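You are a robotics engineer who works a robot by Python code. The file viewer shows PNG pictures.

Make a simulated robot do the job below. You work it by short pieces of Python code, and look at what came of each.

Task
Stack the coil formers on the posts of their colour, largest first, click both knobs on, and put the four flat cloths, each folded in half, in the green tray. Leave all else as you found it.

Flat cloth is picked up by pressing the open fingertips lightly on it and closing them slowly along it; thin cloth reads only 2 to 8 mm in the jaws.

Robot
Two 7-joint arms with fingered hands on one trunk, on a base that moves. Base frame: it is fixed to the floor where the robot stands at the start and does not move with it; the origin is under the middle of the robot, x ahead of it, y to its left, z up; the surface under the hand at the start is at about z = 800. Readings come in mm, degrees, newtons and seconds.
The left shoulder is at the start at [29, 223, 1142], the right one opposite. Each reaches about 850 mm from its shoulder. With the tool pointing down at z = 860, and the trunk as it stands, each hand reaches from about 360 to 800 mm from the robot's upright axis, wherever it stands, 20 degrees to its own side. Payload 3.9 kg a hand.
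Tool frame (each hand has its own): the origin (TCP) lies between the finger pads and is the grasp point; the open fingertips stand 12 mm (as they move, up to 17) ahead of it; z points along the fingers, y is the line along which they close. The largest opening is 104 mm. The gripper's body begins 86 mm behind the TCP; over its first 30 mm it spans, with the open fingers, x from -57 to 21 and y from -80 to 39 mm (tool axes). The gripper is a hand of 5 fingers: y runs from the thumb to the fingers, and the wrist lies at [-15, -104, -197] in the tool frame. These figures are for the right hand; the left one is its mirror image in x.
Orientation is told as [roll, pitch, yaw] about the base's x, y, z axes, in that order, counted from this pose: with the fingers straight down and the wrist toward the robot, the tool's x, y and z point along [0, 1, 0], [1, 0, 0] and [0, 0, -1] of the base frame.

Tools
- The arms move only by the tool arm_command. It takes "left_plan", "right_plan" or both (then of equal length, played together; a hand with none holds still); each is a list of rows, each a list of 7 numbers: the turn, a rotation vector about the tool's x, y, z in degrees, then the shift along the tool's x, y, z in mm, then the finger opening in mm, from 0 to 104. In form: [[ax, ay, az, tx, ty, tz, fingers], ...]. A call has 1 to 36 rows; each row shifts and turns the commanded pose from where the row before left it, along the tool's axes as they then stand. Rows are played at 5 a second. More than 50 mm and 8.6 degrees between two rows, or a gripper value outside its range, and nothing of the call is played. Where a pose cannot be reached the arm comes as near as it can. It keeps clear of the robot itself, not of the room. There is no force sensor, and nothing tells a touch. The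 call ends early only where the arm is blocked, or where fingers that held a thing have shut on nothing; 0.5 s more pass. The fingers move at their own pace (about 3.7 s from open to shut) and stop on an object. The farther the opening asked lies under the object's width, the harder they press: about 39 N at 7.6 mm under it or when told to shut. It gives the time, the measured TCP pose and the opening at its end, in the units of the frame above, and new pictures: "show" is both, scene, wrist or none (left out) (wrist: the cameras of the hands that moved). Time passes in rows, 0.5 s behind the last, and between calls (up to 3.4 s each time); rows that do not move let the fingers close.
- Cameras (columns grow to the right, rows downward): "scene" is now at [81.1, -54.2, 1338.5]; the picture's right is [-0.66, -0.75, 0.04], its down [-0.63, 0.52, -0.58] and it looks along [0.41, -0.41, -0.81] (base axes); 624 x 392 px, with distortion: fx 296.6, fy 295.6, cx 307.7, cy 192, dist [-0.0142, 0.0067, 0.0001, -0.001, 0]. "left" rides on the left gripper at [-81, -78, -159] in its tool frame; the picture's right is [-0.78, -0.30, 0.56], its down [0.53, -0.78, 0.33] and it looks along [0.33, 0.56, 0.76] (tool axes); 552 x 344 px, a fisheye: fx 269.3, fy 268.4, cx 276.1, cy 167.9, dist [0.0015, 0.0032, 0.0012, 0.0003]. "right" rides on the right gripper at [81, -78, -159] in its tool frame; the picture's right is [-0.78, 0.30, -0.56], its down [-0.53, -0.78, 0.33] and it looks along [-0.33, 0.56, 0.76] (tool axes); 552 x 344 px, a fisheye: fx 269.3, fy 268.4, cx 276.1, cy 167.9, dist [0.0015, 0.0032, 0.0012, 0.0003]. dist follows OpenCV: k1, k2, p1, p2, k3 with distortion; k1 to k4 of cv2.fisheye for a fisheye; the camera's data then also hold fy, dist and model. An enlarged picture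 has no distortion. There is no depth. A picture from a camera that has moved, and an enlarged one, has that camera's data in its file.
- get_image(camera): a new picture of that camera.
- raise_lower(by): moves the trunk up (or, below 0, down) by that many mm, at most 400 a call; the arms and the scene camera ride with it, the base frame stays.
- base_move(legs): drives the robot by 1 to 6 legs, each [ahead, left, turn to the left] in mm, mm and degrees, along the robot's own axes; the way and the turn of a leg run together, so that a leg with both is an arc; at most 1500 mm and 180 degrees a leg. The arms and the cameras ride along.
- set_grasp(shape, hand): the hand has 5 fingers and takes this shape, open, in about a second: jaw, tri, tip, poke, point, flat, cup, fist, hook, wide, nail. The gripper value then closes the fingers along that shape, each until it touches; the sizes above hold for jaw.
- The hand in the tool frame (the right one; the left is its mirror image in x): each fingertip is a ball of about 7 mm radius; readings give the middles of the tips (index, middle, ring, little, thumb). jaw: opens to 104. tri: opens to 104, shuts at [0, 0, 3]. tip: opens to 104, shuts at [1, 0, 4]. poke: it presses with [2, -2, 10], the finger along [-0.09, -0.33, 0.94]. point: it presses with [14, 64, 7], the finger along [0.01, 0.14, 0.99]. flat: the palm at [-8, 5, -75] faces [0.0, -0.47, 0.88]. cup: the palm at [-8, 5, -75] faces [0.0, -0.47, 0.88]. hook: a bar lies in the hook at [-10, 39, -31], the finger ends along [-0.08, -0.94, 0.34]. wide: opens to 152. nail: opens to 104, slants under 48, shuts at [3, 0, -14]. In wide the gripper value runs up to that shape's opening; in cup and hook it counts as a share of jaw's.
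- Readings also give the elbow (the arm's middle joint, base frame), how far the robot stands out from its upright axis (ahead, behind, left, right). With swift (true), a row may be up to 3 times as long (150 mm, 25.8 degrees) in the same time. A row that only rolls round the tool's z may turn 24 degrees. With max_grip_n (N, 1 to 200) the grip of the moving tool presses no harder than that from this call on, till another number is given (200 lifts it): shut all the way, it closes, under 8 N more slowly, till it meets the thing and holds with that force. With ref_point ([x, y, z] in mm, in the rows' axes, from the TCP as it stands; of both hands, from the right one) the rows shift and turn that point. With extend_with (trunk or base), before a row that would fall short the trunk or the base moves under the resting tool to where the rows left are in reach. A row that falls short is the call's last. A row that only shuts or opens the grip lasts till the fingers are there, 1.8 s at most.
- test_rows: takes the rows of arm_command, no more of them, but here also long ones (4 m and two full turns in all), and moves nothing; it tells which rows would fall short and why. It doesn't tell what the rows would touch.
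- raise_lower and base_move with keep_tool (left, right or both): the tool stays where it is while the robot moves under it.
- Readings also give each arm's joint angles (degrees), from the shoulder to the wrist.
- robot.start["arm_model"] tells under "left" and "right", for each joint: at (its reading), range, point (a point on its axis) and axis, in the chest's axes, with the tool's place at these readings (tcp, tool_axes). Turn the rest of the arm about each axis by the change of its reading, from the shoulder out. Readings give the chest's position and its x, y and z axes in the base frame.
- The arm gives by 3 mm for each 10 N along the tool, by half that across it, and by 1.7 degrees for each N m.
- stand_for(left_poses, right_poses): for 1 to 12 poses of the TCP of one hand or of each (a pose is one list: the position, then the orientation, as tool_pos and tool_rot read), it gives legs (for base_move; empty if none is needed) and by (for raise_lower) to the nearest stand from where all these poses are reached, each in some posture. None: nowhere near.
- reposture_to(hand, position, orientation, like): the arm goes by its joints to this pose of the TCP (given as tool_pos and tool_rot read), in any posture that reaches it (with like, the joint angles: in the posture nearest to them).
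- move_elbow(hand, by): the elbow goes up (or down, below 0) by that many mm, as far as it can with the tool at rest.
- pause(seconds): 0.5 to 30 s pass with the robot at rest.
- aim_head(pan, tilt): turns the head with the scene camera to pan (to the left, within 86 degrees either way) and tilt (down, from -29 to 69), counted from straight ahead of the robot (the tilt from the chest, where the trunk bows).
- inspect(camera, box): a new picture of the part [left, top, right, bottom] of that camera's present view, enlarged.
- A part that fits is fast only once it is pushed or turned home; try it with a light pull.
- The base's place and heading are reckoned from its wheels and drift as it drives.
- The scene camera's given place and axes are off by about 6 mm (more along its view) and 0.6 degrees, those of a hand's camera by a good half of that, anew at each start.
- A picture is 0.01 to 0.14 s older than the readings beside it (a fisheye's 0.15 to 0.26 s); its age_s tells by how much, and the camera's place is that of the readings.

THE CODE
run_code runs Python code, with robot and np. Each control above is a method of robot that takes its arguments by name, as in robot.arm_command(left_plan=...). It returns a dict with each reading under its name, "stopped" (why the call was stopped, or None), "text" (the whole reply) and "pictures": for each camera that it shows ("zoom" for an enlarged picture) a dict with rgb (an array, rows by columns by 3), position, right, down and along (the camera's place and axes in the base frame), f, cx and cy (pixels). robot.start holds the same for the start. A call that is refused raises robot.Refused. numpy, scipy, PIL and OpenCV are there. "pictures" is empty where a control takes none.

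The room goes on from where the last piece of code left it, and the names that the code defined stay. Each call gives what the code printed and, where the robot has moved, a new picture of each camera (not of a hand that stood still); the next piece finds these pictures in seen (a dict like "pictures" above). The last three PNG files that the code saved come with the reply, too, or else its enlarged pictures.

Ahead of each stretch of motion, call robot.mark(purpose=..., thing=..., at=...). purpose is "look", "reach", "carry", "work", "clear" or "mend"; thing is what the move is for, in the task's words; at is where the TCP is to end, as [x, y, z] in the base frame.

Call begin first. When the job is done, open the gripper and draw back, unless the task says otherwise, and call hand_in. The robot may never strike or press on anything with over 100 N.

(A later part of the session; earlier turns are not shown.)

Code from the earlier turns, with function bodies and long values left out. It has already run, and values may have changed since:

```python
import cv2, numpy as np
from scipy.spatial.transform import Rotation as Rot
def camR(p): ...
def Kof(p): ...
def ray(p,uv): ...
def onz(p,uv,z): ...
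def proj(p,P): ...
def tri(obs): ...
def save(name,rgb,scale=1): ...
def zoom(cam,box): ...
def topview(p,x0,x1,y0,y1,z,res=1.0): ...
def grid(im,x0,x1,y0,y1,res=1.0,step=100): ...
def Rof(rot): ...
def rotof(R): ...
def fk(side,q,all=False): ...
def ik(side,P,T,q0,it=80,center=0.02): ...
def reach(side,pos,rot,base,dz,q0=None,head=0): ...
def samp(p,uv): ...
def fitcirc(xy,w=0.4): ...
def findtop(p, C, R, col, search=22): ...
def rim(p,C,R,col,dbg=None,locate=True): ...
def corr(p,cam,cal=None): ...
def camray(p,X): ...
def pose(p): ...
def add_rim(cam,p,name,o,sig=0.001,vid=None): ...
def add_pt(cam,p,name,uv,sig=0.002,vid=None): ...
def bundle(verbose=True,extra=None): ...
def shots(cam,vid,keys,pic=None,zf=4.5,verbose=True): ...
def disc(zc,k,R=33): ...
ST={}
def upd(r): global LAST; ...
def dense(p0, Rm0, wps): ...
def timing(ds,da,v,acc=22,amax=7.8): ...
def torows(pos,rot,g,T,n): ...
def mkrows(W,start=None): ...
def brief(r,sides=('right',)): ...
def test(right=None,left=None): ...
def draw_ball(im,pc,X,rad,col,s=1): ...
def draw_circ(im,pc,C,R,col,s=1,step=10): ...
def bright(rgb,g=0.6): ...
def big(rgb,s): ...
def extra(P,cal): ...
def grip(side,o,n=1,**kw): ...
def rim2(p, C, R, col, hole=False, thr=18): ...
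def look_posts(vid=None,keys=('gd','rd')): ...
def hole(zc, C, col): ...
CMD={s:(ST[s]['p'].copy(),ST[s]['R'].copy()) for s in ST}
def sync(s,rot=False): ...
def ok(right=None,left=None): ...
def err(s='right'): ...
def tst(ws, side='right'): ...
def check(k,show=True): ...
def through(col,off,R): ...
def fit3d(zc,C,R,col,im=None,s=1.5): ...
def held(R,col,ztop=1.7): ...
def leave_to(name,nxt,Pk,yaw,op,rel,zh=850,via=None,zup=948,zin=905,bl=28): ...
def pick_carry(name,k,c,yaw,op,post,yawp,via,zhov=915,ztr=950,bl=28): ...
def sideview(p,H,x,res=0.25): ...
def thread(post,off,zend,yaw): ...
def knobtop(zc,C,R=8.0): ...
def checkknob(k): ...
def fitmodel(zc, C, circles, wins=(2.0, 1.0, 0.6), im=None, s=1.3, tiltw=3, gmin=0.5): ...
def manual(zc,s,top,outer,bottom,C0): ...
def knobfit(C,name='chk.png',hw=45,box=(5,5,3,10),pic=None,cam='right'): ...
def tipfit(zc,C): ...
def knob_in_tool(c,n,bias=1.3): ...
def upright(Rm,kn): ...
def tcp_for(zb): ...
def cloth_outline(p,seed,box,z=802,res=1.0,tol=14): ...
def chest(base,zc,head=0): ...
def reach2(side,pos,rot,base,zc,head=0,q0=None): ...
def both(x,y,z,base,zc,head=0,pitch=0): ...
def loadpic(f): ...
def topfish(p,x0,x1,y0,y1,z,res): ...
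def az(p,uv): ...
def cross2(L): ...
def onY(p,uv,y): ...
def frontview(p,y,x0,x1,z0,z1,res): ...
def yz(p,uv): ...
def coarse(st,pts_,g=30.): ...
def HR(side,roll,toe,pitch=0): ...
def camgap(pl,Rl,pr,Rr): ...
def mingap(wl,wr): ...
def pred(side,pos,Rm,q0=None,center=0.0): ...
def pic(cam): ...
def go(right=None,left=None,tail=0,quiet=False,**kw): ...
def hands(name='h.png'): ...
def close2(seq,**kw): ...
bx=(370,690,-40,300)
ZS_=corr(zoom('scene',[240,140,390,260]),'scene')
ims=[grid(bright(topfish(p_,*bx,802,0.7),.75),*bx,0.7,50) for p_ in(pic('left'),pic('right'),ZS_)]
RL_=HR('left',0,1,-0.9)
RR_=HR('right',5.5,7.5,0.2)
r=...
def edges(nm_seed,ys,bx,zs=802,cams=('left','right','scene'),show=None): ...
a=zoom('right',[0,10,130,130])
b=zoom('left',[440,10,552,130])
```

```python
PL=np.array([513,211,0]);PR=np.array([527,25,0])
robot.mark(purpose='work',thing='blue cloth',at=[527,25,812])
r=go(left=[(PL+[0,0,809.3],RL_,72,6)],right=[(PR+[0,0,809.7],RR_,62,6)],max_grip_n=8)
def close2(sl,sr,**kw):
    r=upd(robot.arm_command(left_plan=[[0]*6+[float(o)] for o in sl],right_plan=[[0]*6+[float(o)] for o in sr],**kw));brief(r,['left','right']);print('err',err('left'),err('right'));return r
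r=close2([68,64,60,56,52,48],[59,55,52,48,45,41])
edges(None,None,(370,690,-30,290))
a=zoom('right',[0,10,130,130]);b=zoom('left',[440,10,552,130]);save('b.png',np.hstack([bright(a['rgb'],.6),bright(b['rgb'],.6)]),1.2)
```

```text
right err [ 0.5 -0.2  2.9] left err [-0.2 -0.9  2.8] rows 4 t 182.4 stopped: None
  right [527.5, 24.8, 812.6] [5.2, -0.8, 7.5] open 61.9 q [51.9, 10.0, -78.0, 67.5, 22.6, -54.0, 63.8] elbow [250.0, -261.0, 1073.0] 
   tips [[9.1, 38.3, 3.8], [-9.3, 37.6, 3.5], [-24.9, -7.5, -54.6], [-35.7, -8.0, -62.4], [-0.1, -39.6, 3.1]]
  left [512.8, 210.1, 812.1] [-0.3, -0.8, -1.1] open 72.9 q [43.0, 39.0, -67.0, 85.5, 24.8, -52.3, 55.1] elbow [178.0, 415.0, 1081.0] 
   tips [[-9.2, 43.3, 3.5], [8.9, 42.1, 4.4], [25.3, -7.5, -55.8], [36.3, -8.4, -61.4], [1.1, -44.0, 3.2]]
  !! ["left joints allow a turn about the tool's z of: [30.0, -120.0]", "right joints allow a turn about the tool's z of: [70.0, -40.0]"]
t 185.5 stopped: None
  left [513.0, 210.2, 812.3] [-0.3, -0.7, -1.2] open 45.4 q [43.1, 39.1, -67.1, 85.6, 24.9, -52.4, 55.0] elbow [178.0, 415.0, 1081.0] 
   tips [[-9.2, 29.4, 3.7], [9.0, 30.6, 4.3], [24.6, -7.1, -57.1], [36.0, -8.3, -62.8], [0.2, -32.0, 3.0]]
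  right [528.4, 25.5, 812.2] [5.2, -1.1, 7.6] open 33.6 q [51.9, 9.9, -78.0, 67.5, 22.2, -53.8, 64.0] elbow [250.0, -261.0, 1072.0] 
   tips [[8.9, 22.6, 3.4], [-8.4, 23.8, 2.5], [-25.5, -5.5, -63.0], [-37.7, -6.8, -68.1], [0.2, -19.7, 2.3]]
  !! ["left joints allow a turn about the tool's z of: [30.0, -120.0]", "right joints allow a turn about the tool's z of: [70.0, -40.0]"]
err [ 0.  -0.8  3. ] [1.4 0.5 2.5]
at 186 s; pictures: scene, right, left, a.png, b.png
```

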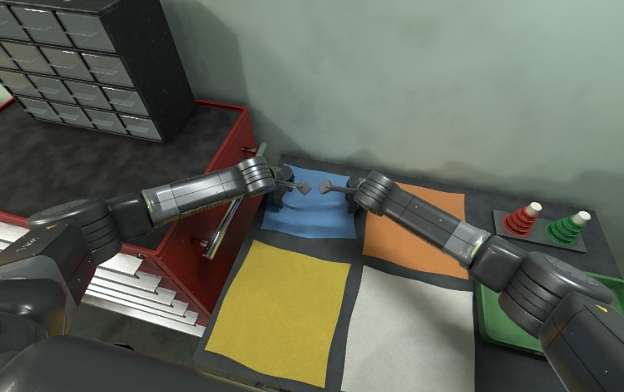

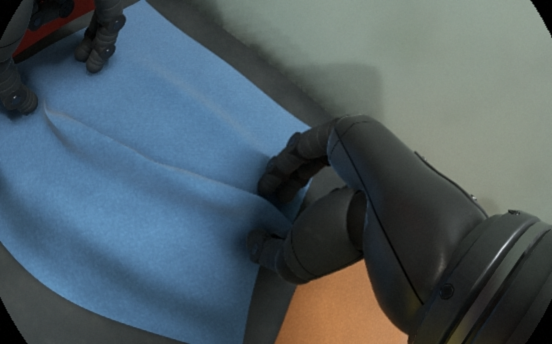

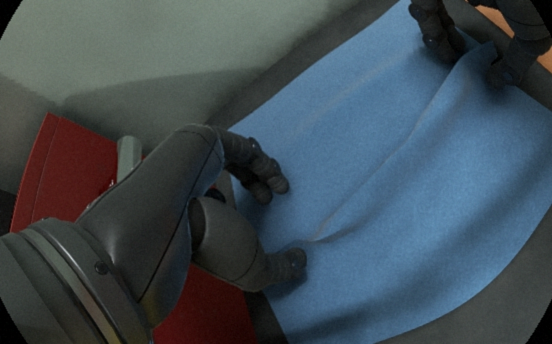

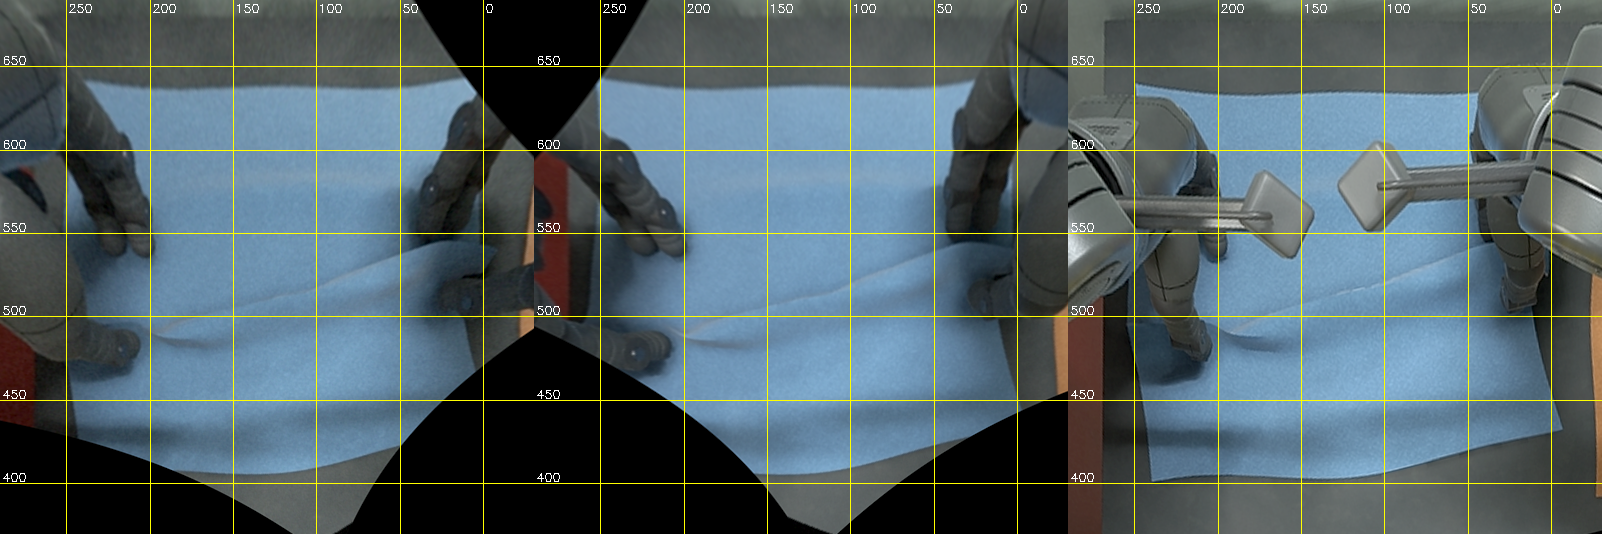

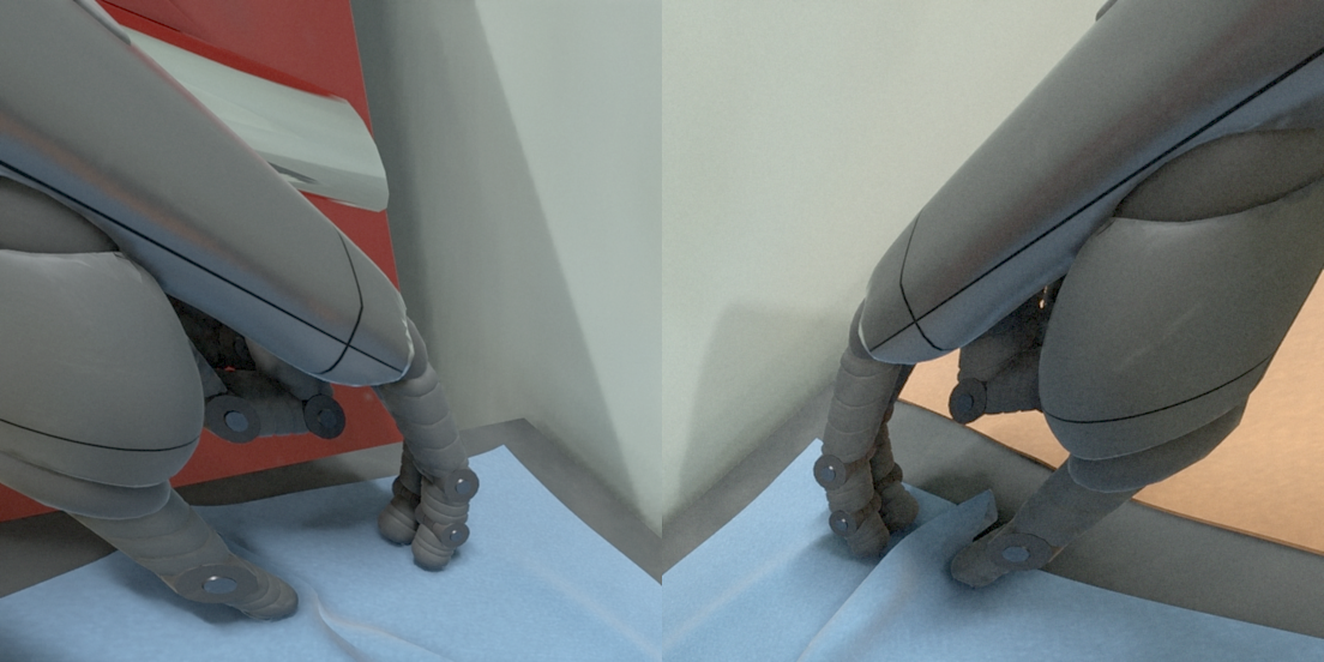

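```python
RL_=HR('left',0,1,0.6);RR_=HR('right',5.5,7.5,2.0)
def sweep(PLs,PRs,ol,orr,Rl,Rr,**kw):
    rows={}
    for s,Ps,os_,Rm in(('left',PLs,ol,Rl),('right',PRs,orr,Rr)):
        p,Rc=CMD[s];rr=[]
        for i,(P_,o) in enumerate(zip(Ps,os_)):
            R2=Rm[i] if isinstance(Rm,list) else Rm
            rr.append([*map(float,np.degrees(Rot.from_matrix(Rc.T@R2).as_rotvec())),*map(float,Rc.T@(np.array(P_)-p)),float(o)]);p,Rc=np.array(P_,float),R2
        rows[s+'_plan']=rr;CMD[s]=(p,Rc)
    r=upd(robot.arm_command(**rows,**kw));brief(r,['left','right']);print('err',err('left'),err('right'));return r
n=8
ol=[45,41,37,33,29,25,21,17];orr=[34,34,30,30,26,26,22,18]
PLs=[[513+5*i/(n-1),211,812.6] for i in range(n)];PRs=[[528+5*i/(n-1),25,813.2] for i in range(n)]
r=sweep(PLs,PRs,ol,orr,RL_,RR_)
edges(None,None,(370,690,-30,290))
a=zoom('right',[0,10,130,130]);b=zoom('left',[440,10,552,130]);save('b.png',np.hstack([bright(a['rgb'],.6),bright(b['rgb'],.6)]),1.2)
```

```text
t 189.2 stopped: None
  left [517.8, 210.4, 813.1] [-0.1, 0.4, -1.1] open 17.8 q [44.2, 38.3, -67.1, 84.2, 26.9, -53.1, 53.4] elbow [183.0, 410.9, 1083.0] 
   tips [[-7.9, 16.3, 4.0], [10.3, 16.1, 3.0], [25.8, -7.1, -56.0], [35.9, -8.9, -62.0], [-0.1, -16.1, 3.1]]
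  right [533.2, 24.6, 813.4] [5.6, 1.4, 7.6] open 13.7 q [53.0, 9.1, -77.3, 65.0, 26.6, -53.9, 60.7] elbow [254.0, -256.0, 1077.0] 
   tips [[8.6, 13.0, 2.3], [-8.8, 12.5, 3.1], [-25.2, -5.1, -62.9], [-36.1, -5.9, -69.1], [0.7, -9.7, 1.8]]
  !! ["left joints allow a turn about the tool's z of: [100.0, -110.0]", "right joints allow a turn about the tool's z of: [60.0, -40.0]"]
err [-0.2 -0.6  0.5] [ 0.2 -0.4  0.2]
at 189 s; pictures: scene, right, left, a.png, b.png
```

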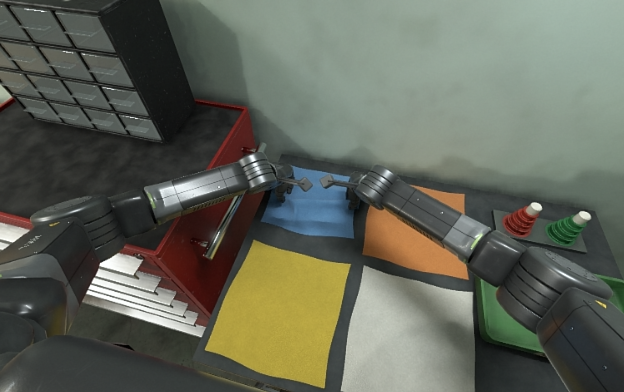

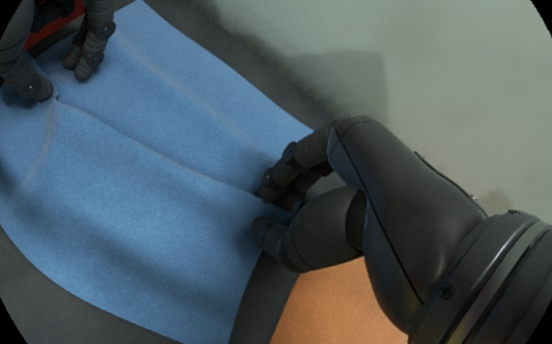

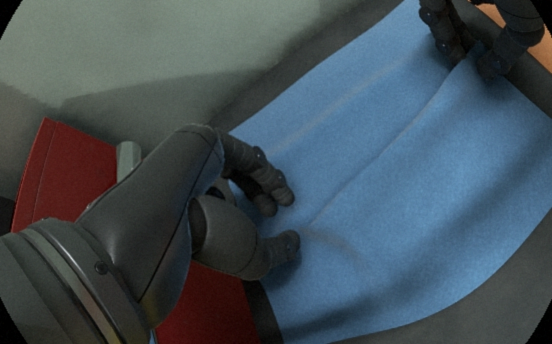

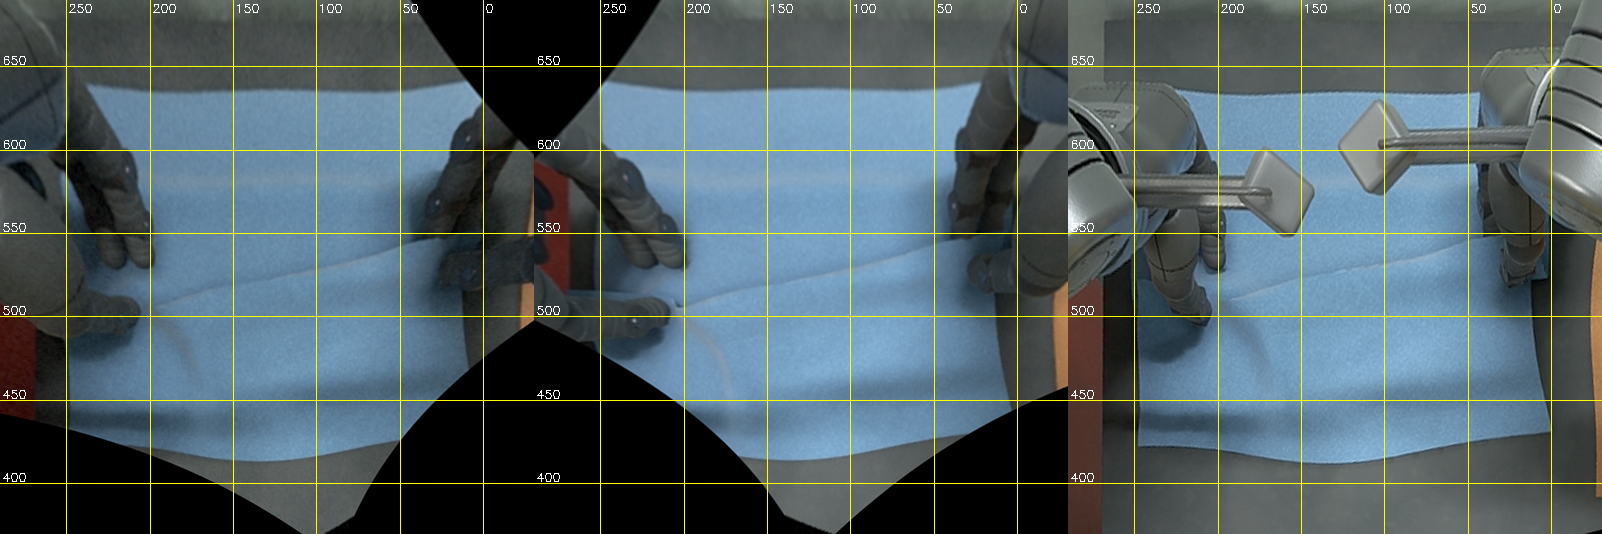

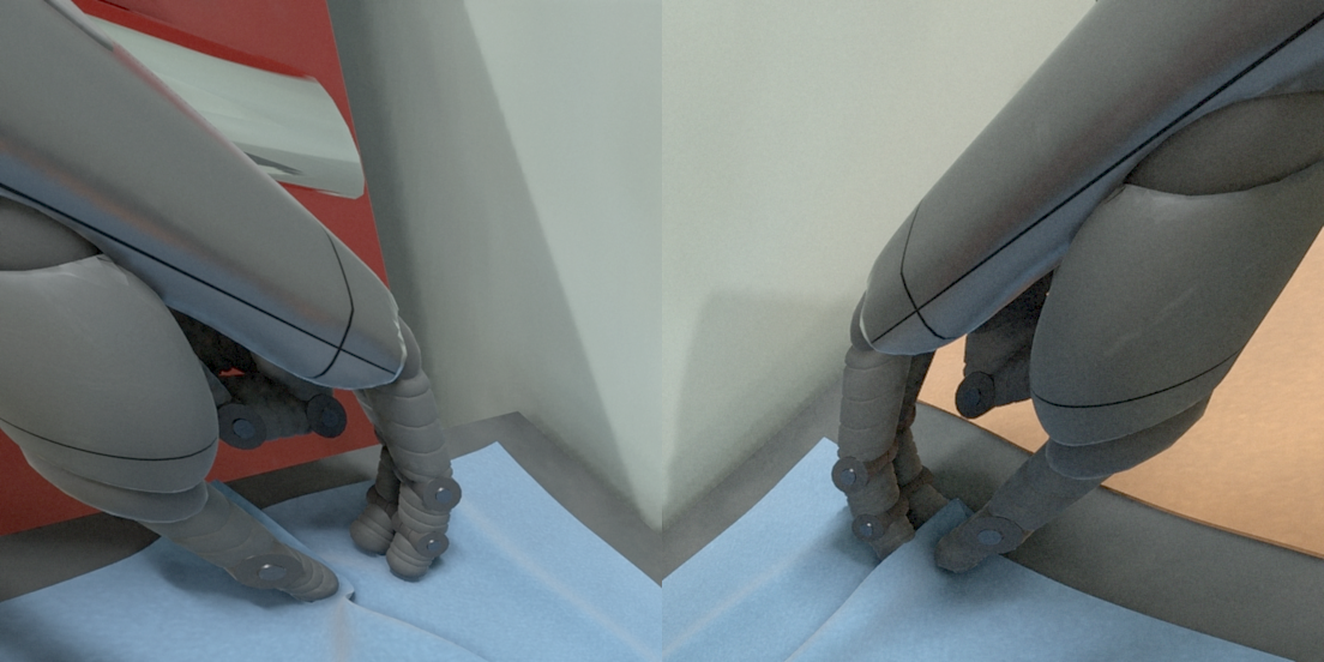

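```python
def both2(x,y,z,base,zc,head,pitch,d=204,rl=(3,4),rr=(0.5,1)):
    l=reach2('left',[x,y+d/2,z],rotof(HR('left',*rl,pitch)),base,zc,head);r_=reach2('right',[x,y-d/2,z],rotof(HR('right',*rr,pitch)),base,zc,head);return l,r_
T_={'orange':(415,-152,813,0),'orUp':(415,-200,1085,-25),'white':(335,-152,813,0),'N1':(297,-441,1085,-25),'N3':(430,-441,905,-10),'N4':(315,-441,822,0),'F1':(412,-441,1085,-25),'F3':(277,-441,915,-10),'F4':(392,-441,830,0)}
print(list(T_))
for base,zc,head in[((-80,-25),1270,-24),((-80,-35),1270,-30),((-120,-35),1270,-30),((-120,-35),1230,-30),((-80,-35),1230,-30),((-100,-45),1270,-35),((-60,-45),1270,-35),((-120,-25),1270,-24)]:
    o=[both2(*v[:3],base,zc,head,v[3]) for v in T_.values()]
    print(base,zc,head,' '.join('%d/%d'%tuple(b[0] for b in oo) for oo in o),'| R elbow y',[int(oo[1][2][1]) for oo in o[3:]])
```

```text
['orange', 'orUp', 'white', 'N1', 'N3', 'N4', 'F1', 'F3', 'F4']
(-80, -25) 1270 -24 39/38 6/38 31/49 1/44 11/45 9/61 13/66 8/56 8/36 | R elbow y [-554, -478, -507, -535, -543, -459]
(-80, -35) 1270 -30 38/29 2/43 27/41 3/47 20/35 16/55 11/62 12/60 18/22 | R elbow y [-552, -458, -494, -526, -536, -432]
(-120, -35) 1270 -30 42/21 8/44 32/36 4/55 20/-19 17/41 16/54 15/68 17/-39 | R elbow y [-547, -417, -468, -505, -527, -413]
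(-120, -35) 1230 -30 36/25 4/44 25/38 0/52 22/22 19/52 12/55 9/62 20/-4 | R elbow y [-553, -434, -492, -513, -537, -408]
(-80, -35) 1230 -30 31/32 -19/40 20/43 0/45 21/45 18/62 6/63 6/54 20/39 | R elbow y [-556, -481, -512, -532, -545, -467]
(-100, -45) 1270 -35 37/18 3/39 26/32 6/54 27/-11 23/42 10/50 11/64 25/-35 | R elbow y [-547, -411, -470, -507, -526, -414]
(-60, -45) 1270 -35 31/26 1/42 21/38 1/47 24/37 21/54 7/58 9/59 25/25 | R elbow y [-550, -461, -494, -527, -534, -438]
(-120, -25) 1270 -24 43/31 11/47 35/44 5/51 9/22 8/49 14/64 10/63 4/-12 | R elbow y [-552, -432, -485, -517, -535, -414]
at 189 s; pictures: none, as the robot has not moved
```

```python
for base,zc,head in[((-90,-35),1270,-30),((-105,-35),1250,-30)]:
  for nm,v in(('N0',(380,-441,1085)),('N1',(297,-441,1035)),('N2',(360,-441,970)),('N3',(430,-441,905)),('N4',(315,-441,822)),('F3',(277,-441,915)),('orUp',(450,-230,1085))):
    print(base,nm,' '.join('%d:%d/%d'%(p_,*[b[0] for b in both2(*v,base,zc,head,p_)]) for p_ in(-45,-30,-15,0,12)))
for p_ in(-45,-30,-15,0):print(p_,[ (round(b[0]),b[1].round()) for b in both2(470,115,1085,(-20,-3),1270,0,p_,190)])
```

```text
(-90, -35) N0 -45:12/62 -30:11/64 -15:7/61 0:15/49 12:19/35
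(-90, -35) N1 -45:6/50 -30:6/50 -15:1/55 0:9/53 12:17/42
(-90, -35) N2 -45:12/68 -30:14/42 -15:15/63 0:17/55 12:22/42
(-90, -35) N3 -45:14/38 -30:17/41 -15:19/35 0:21/-8 12:20/-44
(-90, -35) N4 -45:4/49 -30:9/58 -15:13/59 0:17/52 12:18/39
(-90, -35) F3 -45:7/64 -30:8/59 -15:12/60 0:13/66 12:18/53
(-90, -35) orUp -45:23/49 -30:13/47 -15:10/42 0:18/34 12:21/25
(-105, -35) N0 -45:13/62 -30:10/66 -15:8/59 0:15/47 12:19/26
(-105, -35) N1 -45:7/50 -30:7/51 -15:0/56 0:10/51 12:18/40
(-105, -35) N2 -45:13/68 -30:15/37 -15:14/62 0:17/53 12:21/38
(-105, -35) N3 -45:15/39 -30:18/37 -15:20/33 0:21/-17 12:20/-50
(-105, -35) N4 -45:7/52 -30:11/60 -15:15/60 0:18/52 12:20/39
(-105, -35) F3 -45:8/62 -30:9/58 -15:12/60 0:12/64 12:18/51
(-105, -35) orUp -45:23/48 -30:11/45 -15:11/40 0:18/32 12:21/21
-45 [(12, array([ 25.,  56., -41., 132., -13., -56.,  69.])), (28, array([ 39.,  11., -64., 116., -33., -85.,  61.]))]
-30 [(14, array([ 37.,  56., -43., 130.,  14., -66.,  59.])), (18, array([ 56.,  13., -69., 115.,  -6., -97.,  68.]))]
-15 [(20, array([ 51.,  54., -47., 124.,  36., -76.,  53.])), (20, array([ 78.,  16., -82., 109.,  29., -95.,  84.]))]
0 [(30, array([ 65.,  52., -57., 114.,  54., -82.,  51.])), (27, array([ 88.,  16., -86.,  99.,  52., -88.,  82.]))]
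at 189 s; pictures: none, as the robot has not moved
```

```python
RL_=HR('left',0,1,-0.4);RR_=HR('right',5.5,7.5,0.6)
robot.mark(purpose='mend',thing='blue cloth',at=[466,23,822])
PLn=np.array([457,212,0]);PRn=np.array([466,22,0]);a=CMD['left'][0];b=CMD['right'][0]
r=go(left=[(a+[0,0,6],CMD['left'][1],38,2.5),([a[0]-5,211,842],RL_,38,12,10),(PLn+[3,0,840],RL_,38,22,10),(PLn+[0,0,822],RL_,38,10)],
     right=[(b+[0,0,6],CMD['right'][1],38,2.5),([b[0]-5,24,842],RR_,38,12,10),(PRn+[3,0,840],RR_,38,22,10),(PRn+[0,0,822],RR_,38,10)],tail=1)
edges(None,None,(370,690,-30,290))
def sides(name='b.png'):
    a=zoom('right',[0,10,130,130]);b=zoom('left',[432,10,552,130]);save(name,np.hstack([bright(a['rgb'],.6),bright(b['rgb'],.6)]),1.2)
sides()
```

```text
right err [-0.3 -1.1 -0.8] left err [-0.7 -0.4  0.2] rows 10 t 191.6 stopped: None
  right [465.7, 20.9, 821.2] [5.2, 0.0, 7.5] open 37.8 q [48.4, 16.1, -79.1, 84.9, 18.0, -63.5, 70.3] elbow [233.0, -296.0, 1059.0] 
   tips [[7.7, 25.7, 4.5], [-8.8, 25.4, 3.7], [-25.8, -6.5, -54.6], [-36.0, -7.7, -61.2], [0.6, -27.2, 3.5]]
  left [456.3, 211.6, 822.2] [0.0, -0.2, -1.1] open 38.0 q [38.8, 45.8, -67.3, 99.8, 21.0, -57.9, 61.4] elbow [148.0, 444.0, 1085.0] 
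   tips [[-9.0, 26.1, 4.3], [8.7, 25.9, 3.8], [24.3, -6.9, -54.8], [35.9, -8.9, -62.0], [-0.1, -27.2, 3.6]]
  !! ["left joints allow a turn about the tool's z of: [40.0, -140.0]", "right joints allow a turn about the tool's z of: [90.0, -50.0]"]
at 192 s; pictures: scene, right, left, a.png, b.png
```

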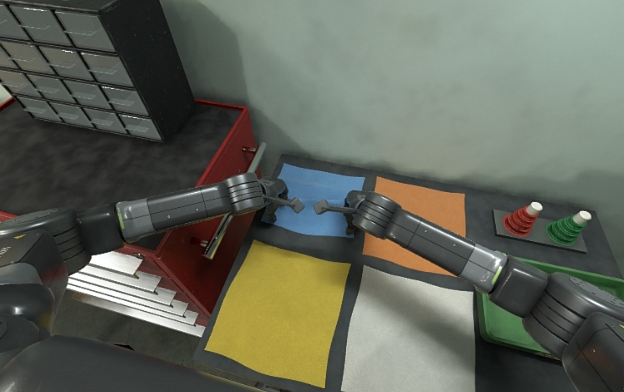

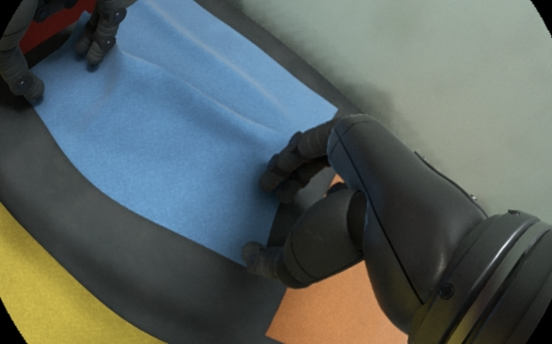

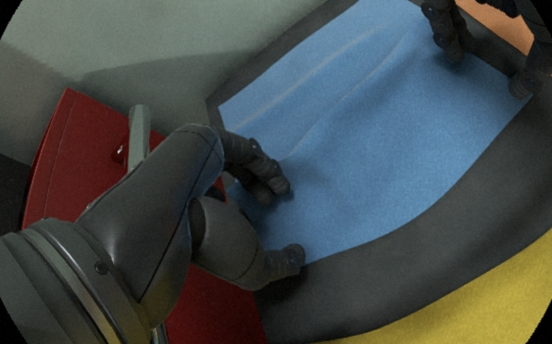

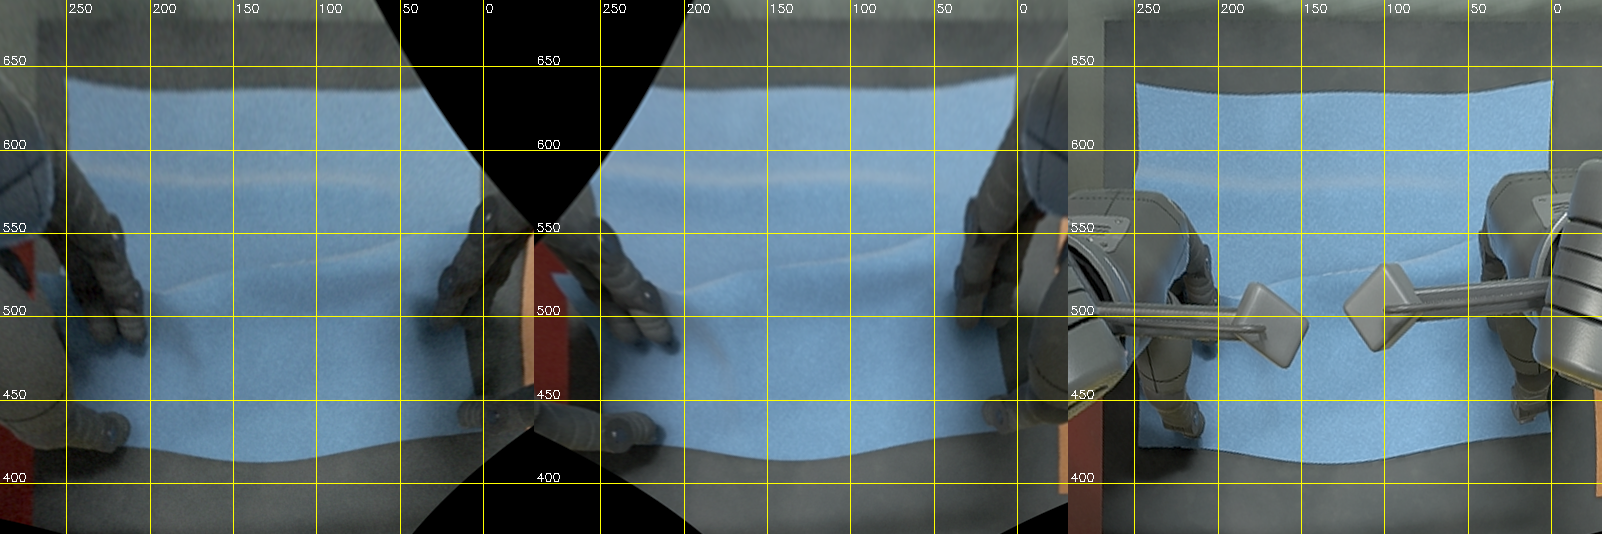

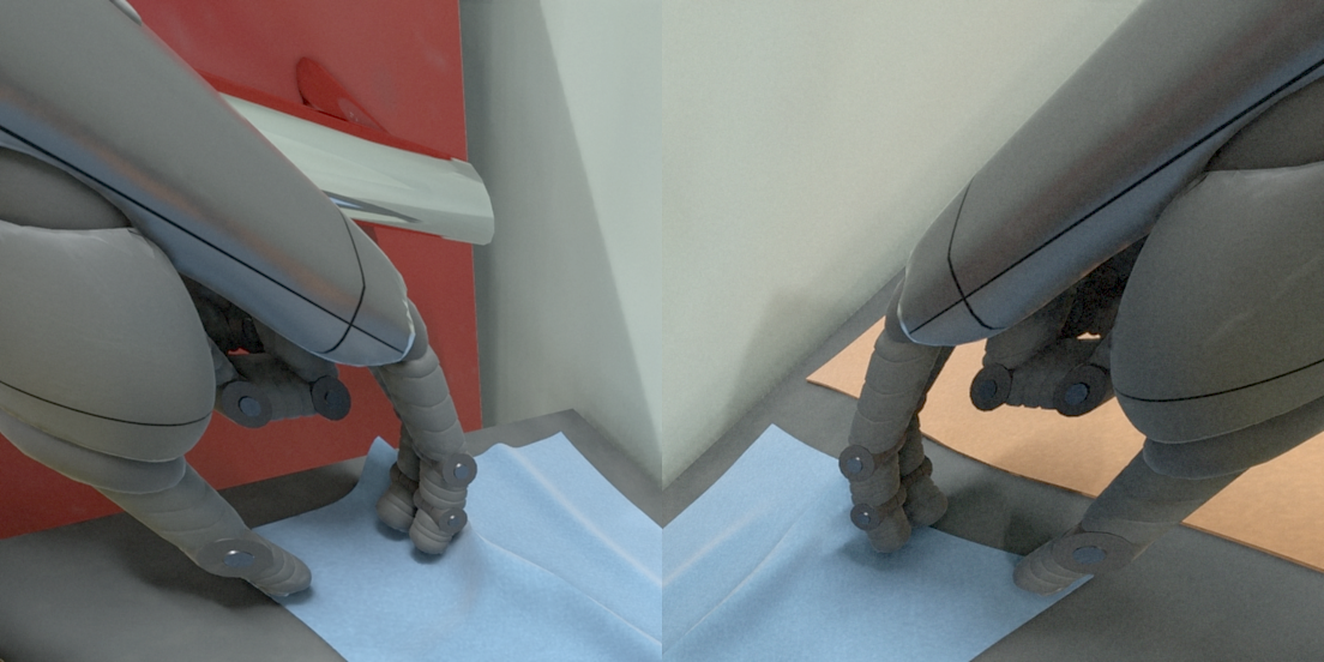

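```python
PLn=np.array([458,212.5,0]);PRn=np.array([467,26,0])
robot.mark(purpose='work',thing='blue cloth',at=[467,25,812])
r=go(left=[(PLn+[0,0,808],RL_,38,6)],right=[(PRn+[0,0,808.8],RR_,38,6)],max_grip_n=15)
r=close2([34,30,26,22,18,14,0,0,0],[34,30,26,22,18,14,0,0,0])
edges(None,None,(370,690,-30,290));sides();hands();
```

```text
right err [-0.1 -1.5  3.8] left err [ 0.1 -0.7  4.3] rows 3 t 192.7 stopped: None
  right [466.9, 24.5, 812.6] [5.2, -0.3, 7.6] open 38.4 q [48.3, 15.0, -80.2, 82.2, 17.4, -61.6, 71.1] elbow [233.0, -289.0, 1059.0] 
   tips [[7.7, 25.7, 4.5], [-9.0, 26.0, 2.6], [-25.8, -6.5, -54.6], [-36.0, -7.7, -61.2], [0.6, -27.2, 3.5]]
  left [458.1, 211.8, 812.3] [0.0, -0.3, -1.1] open 38.9 q [38.2, 44.7, -67.5, 97.3, 20.1, -56.2, 61.3] elbow [149.0, 440.0, 1082.0] 
   tips [[-9.0, 26.1, 4.3], [8.7, 25.9, 3.8], [24.3, -6.9, -54.8], [35.9, -8.9, -62.0], [0.5, -28.8, 2.4]]
  !! ["left joints allow a turn about the tool's z of: [40.0, -160.0]", "right joints allow a turn about the tool's z of: [80.0, -50.0]"]
t 194.3 stopped: stopped in row 1 (right hand): the held thing left the tool; the commanded pose is now the measured one
  left [459.7, 211.3, 812.9] [-0.2, -0.7, -1.1] open 33.4 q [38.0, 44.7, -67.3, 97.5, 19.7, -56.0, 61.5] elbow [148.0, 440.0, 1082.0] 
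   tips [[-9.4, 25.8, 4.9], [8.9, 25.8, 4.5], [25.1, -6.7, -56.1], [35.9, -8.9, -62.0], [-0.1, -23.7, 2.5]]
  right [466.3, 25.8, 813.5] [5.2, -0.1, 7.6] open 34.0 q [48.3, 15.0, -80.1, 82.6, 17.5, -62.0, 71.1] elbow [233.0, -289.0, 1059.0] 
   tips [[9.5, 23.9, 4.0], [-8.4, 23.6, 3.7], [-24.9, -6.1, -55.4], [-36.7, -8.1, -61.6], [0.1, -27.5, 3.5]]
  !! ["left joints allow a turn about the tool's z of: [40.0, -160.0]", "right joints allow a turn about the tool's z of: [80.0, -50.0]", 'stopped in row 1 (right hand): the held thing left the tool; the commanded pose is now the measured one']
err [ 1.7 -1.2  4.9] [-0.7 -0.2  4.7]
at 195 s; pictures: scene, right, left, a.png, b.png, h.png
```

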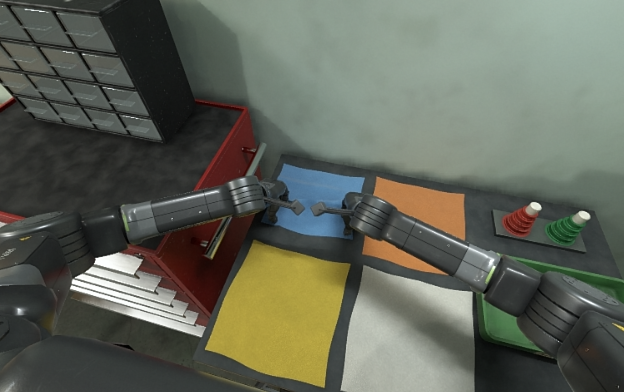

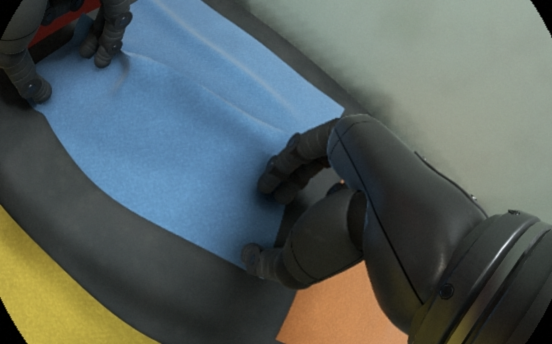

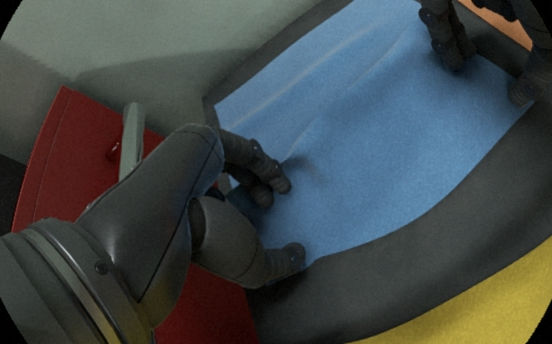

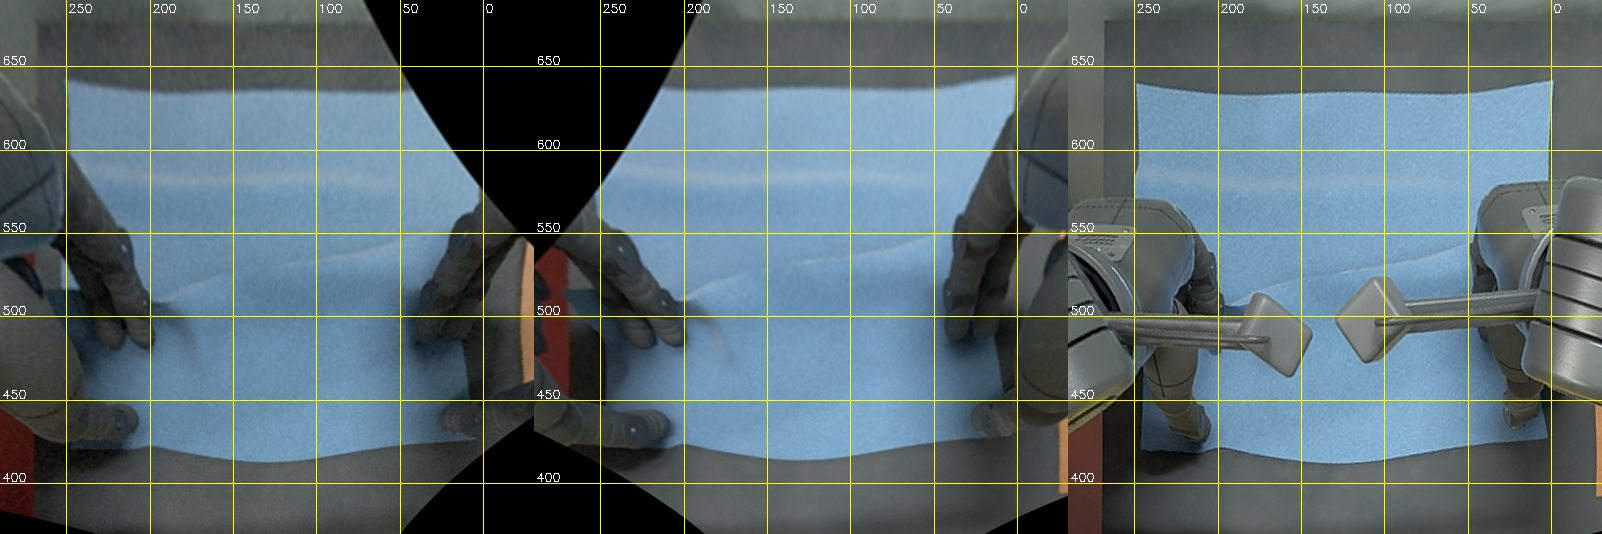

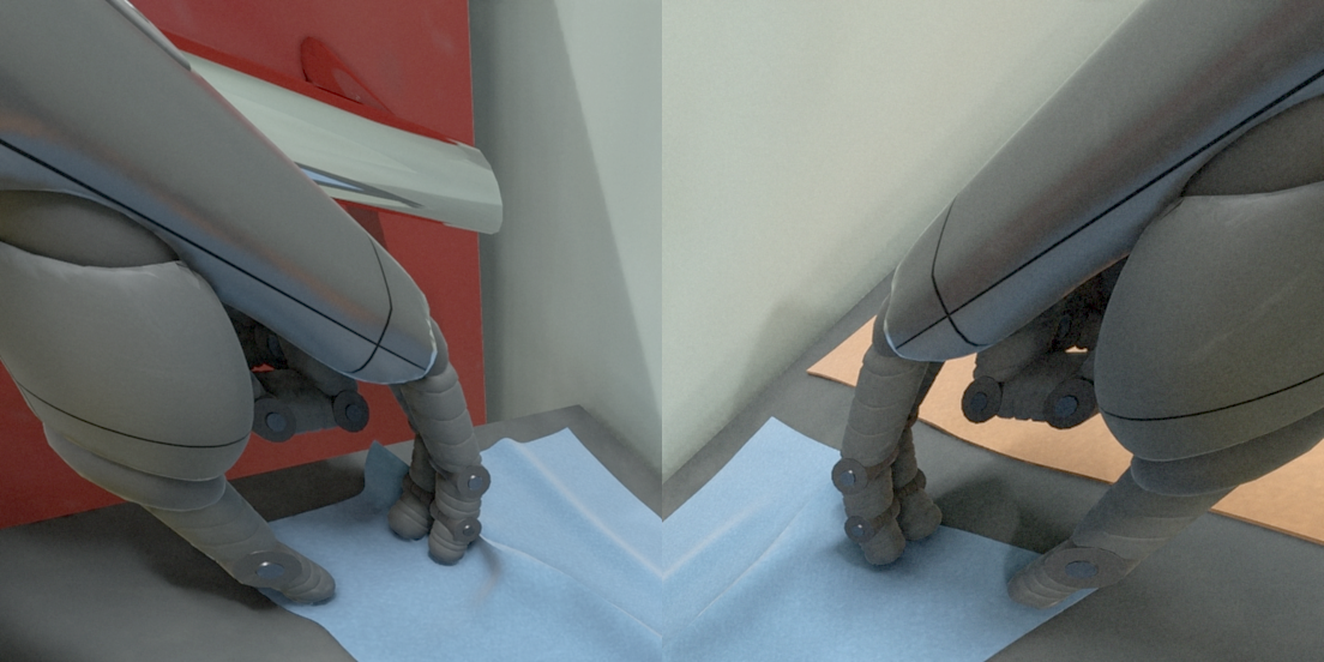

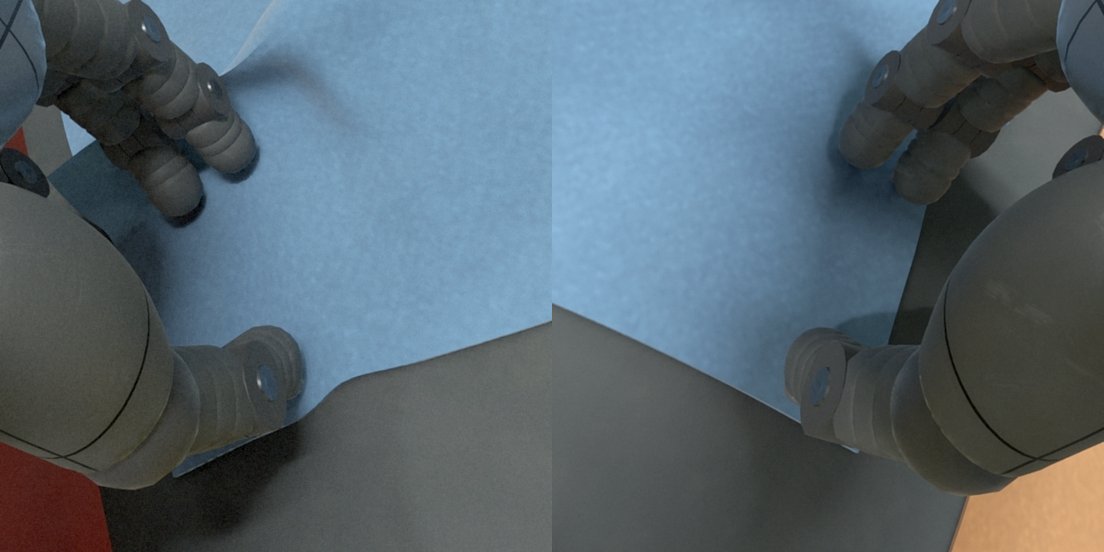

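```python
for s in('left','right'):CMD[s]=(ST[s]['p'].copy(),ST[s]['R'].copy())
PLs=[[459.5,212,809.3]]*4;PRs=[[467,25.5,809.5]]*4
r=sweep(PLs,PRs,[34,34,0,0],[34,34,0,0],RL_,RR_,max_grip_n=12)
edges(None,None,(370,690,-30,290));sides();hands();
```

```text
t 200.8 stopped: None
  left [457.8, 210.9, 812.5] [0.0, 0.2, -1.2] open 33.6 q [38.5, 44.5, -67.5, 97.2, 21.0, -56.6, 60.7] elbow [150.0, 439.0, 1082.0] 
   tips [[-8.9, 22.8, 2.4], [8.0, 24.1, 2.3], [25.1, -6.7, -56.1], [35.9, -8.9, -62.0], [-0.1, -23.7, 2.5]]
  right [468.0, 26.1, 810.9] [5.8, -0.4, 7.7] open 5.9 q [48.0, 14.9, -80.0, 81.8, 17.4, -60.7, 71.0] elbow [232.0, -289.0, 1058.0] 
   tips [[7.0, -1.4, 2.9], [-8.1, 10.6, 2.2], [-24.6, -5.8, -65.9], [-36.9, -6.2, -70.4], [-0.8, -6.1, 0.5]]
  !! ["left joints allow a turn about the tool's z of: [40.0, -160.0]", "right joints allow a turn about the tool's z of: [80.0, -50.0]"]
err [-1.7 -1.1  3.2] [1.  0.6 1.4]
at 201 s; pictures: scene, right, a.png, b.png, h.png
```

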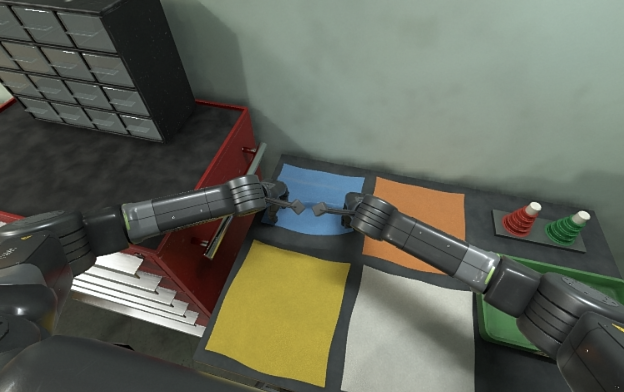

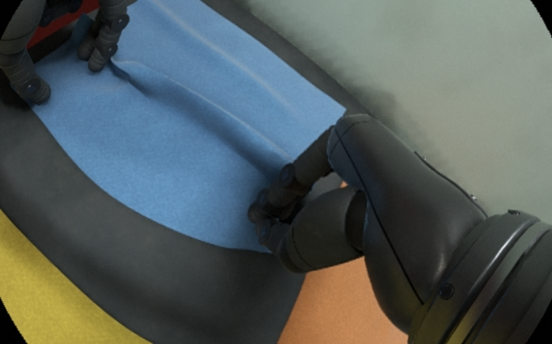

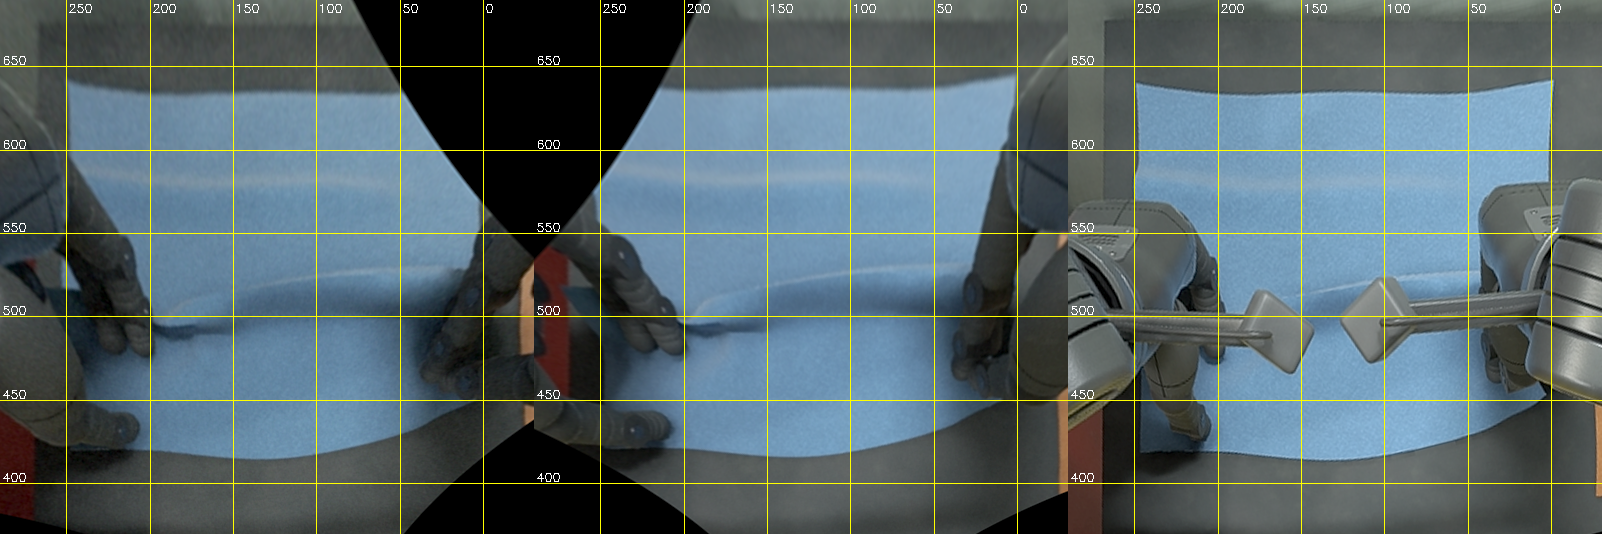

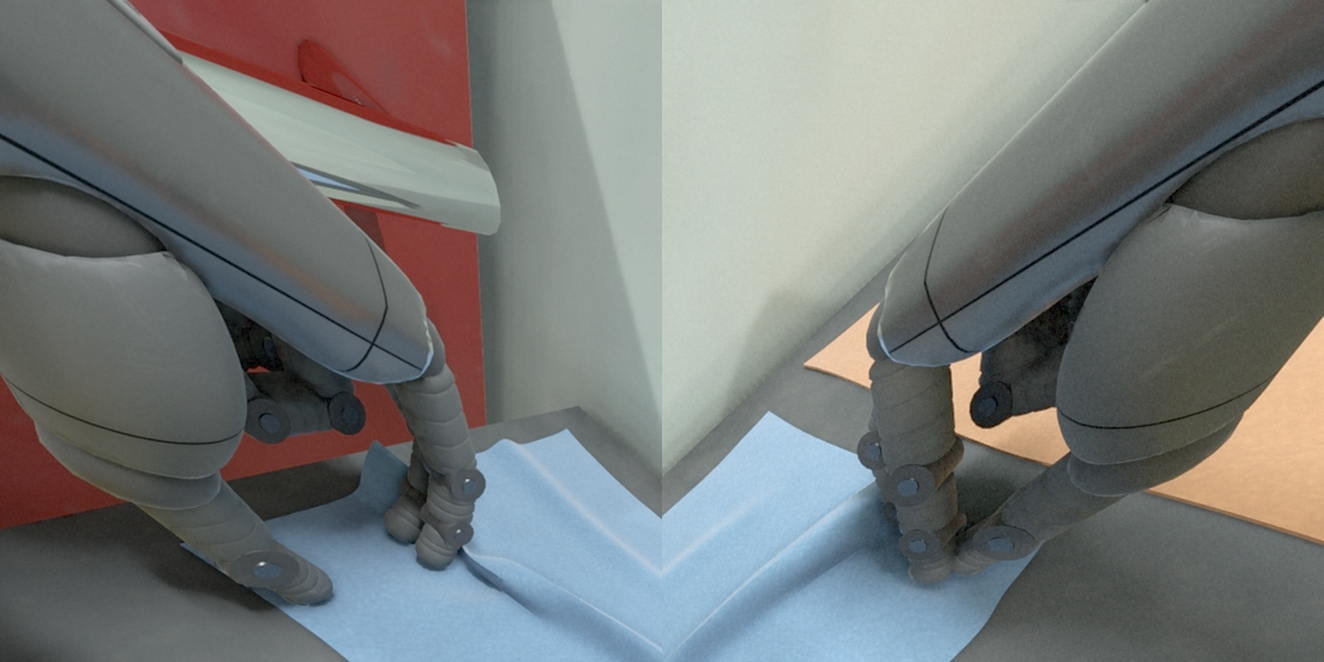

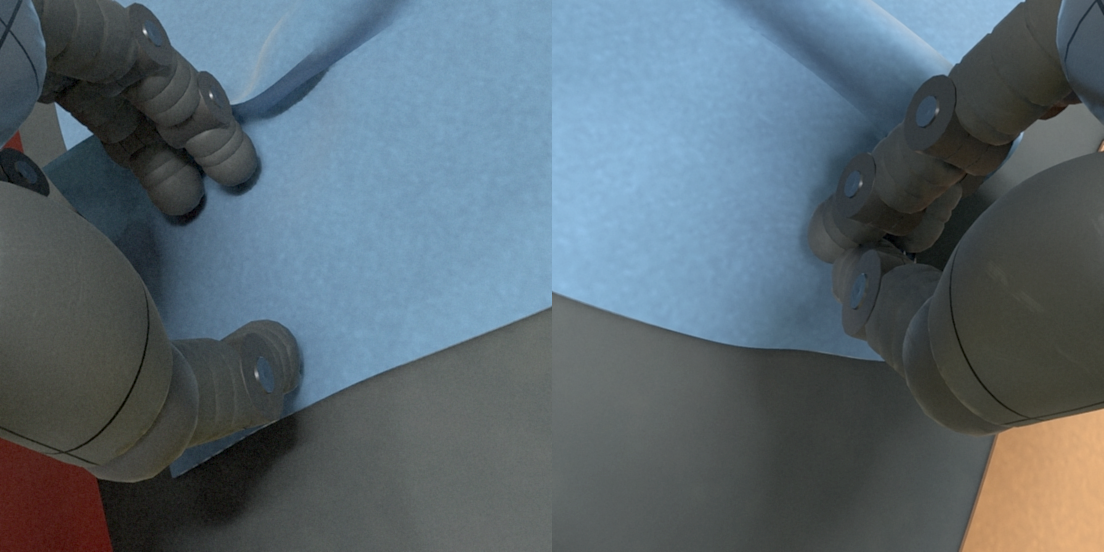

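```python
A1=zoom('right',[30,0,200,110]);A2=zoom('left',[330,0,500,110]);A3=zoom('scene',[255,155,375,245])
save('a.png',bright(A1['rgb'],.7),2);save('b.png',bright(A2['rgb'],.7),2);save('c.png',bright(A3['rgb'],.8),1.8)
```

```text
at 201 s; pictures: a.png, b.png, c.png
```

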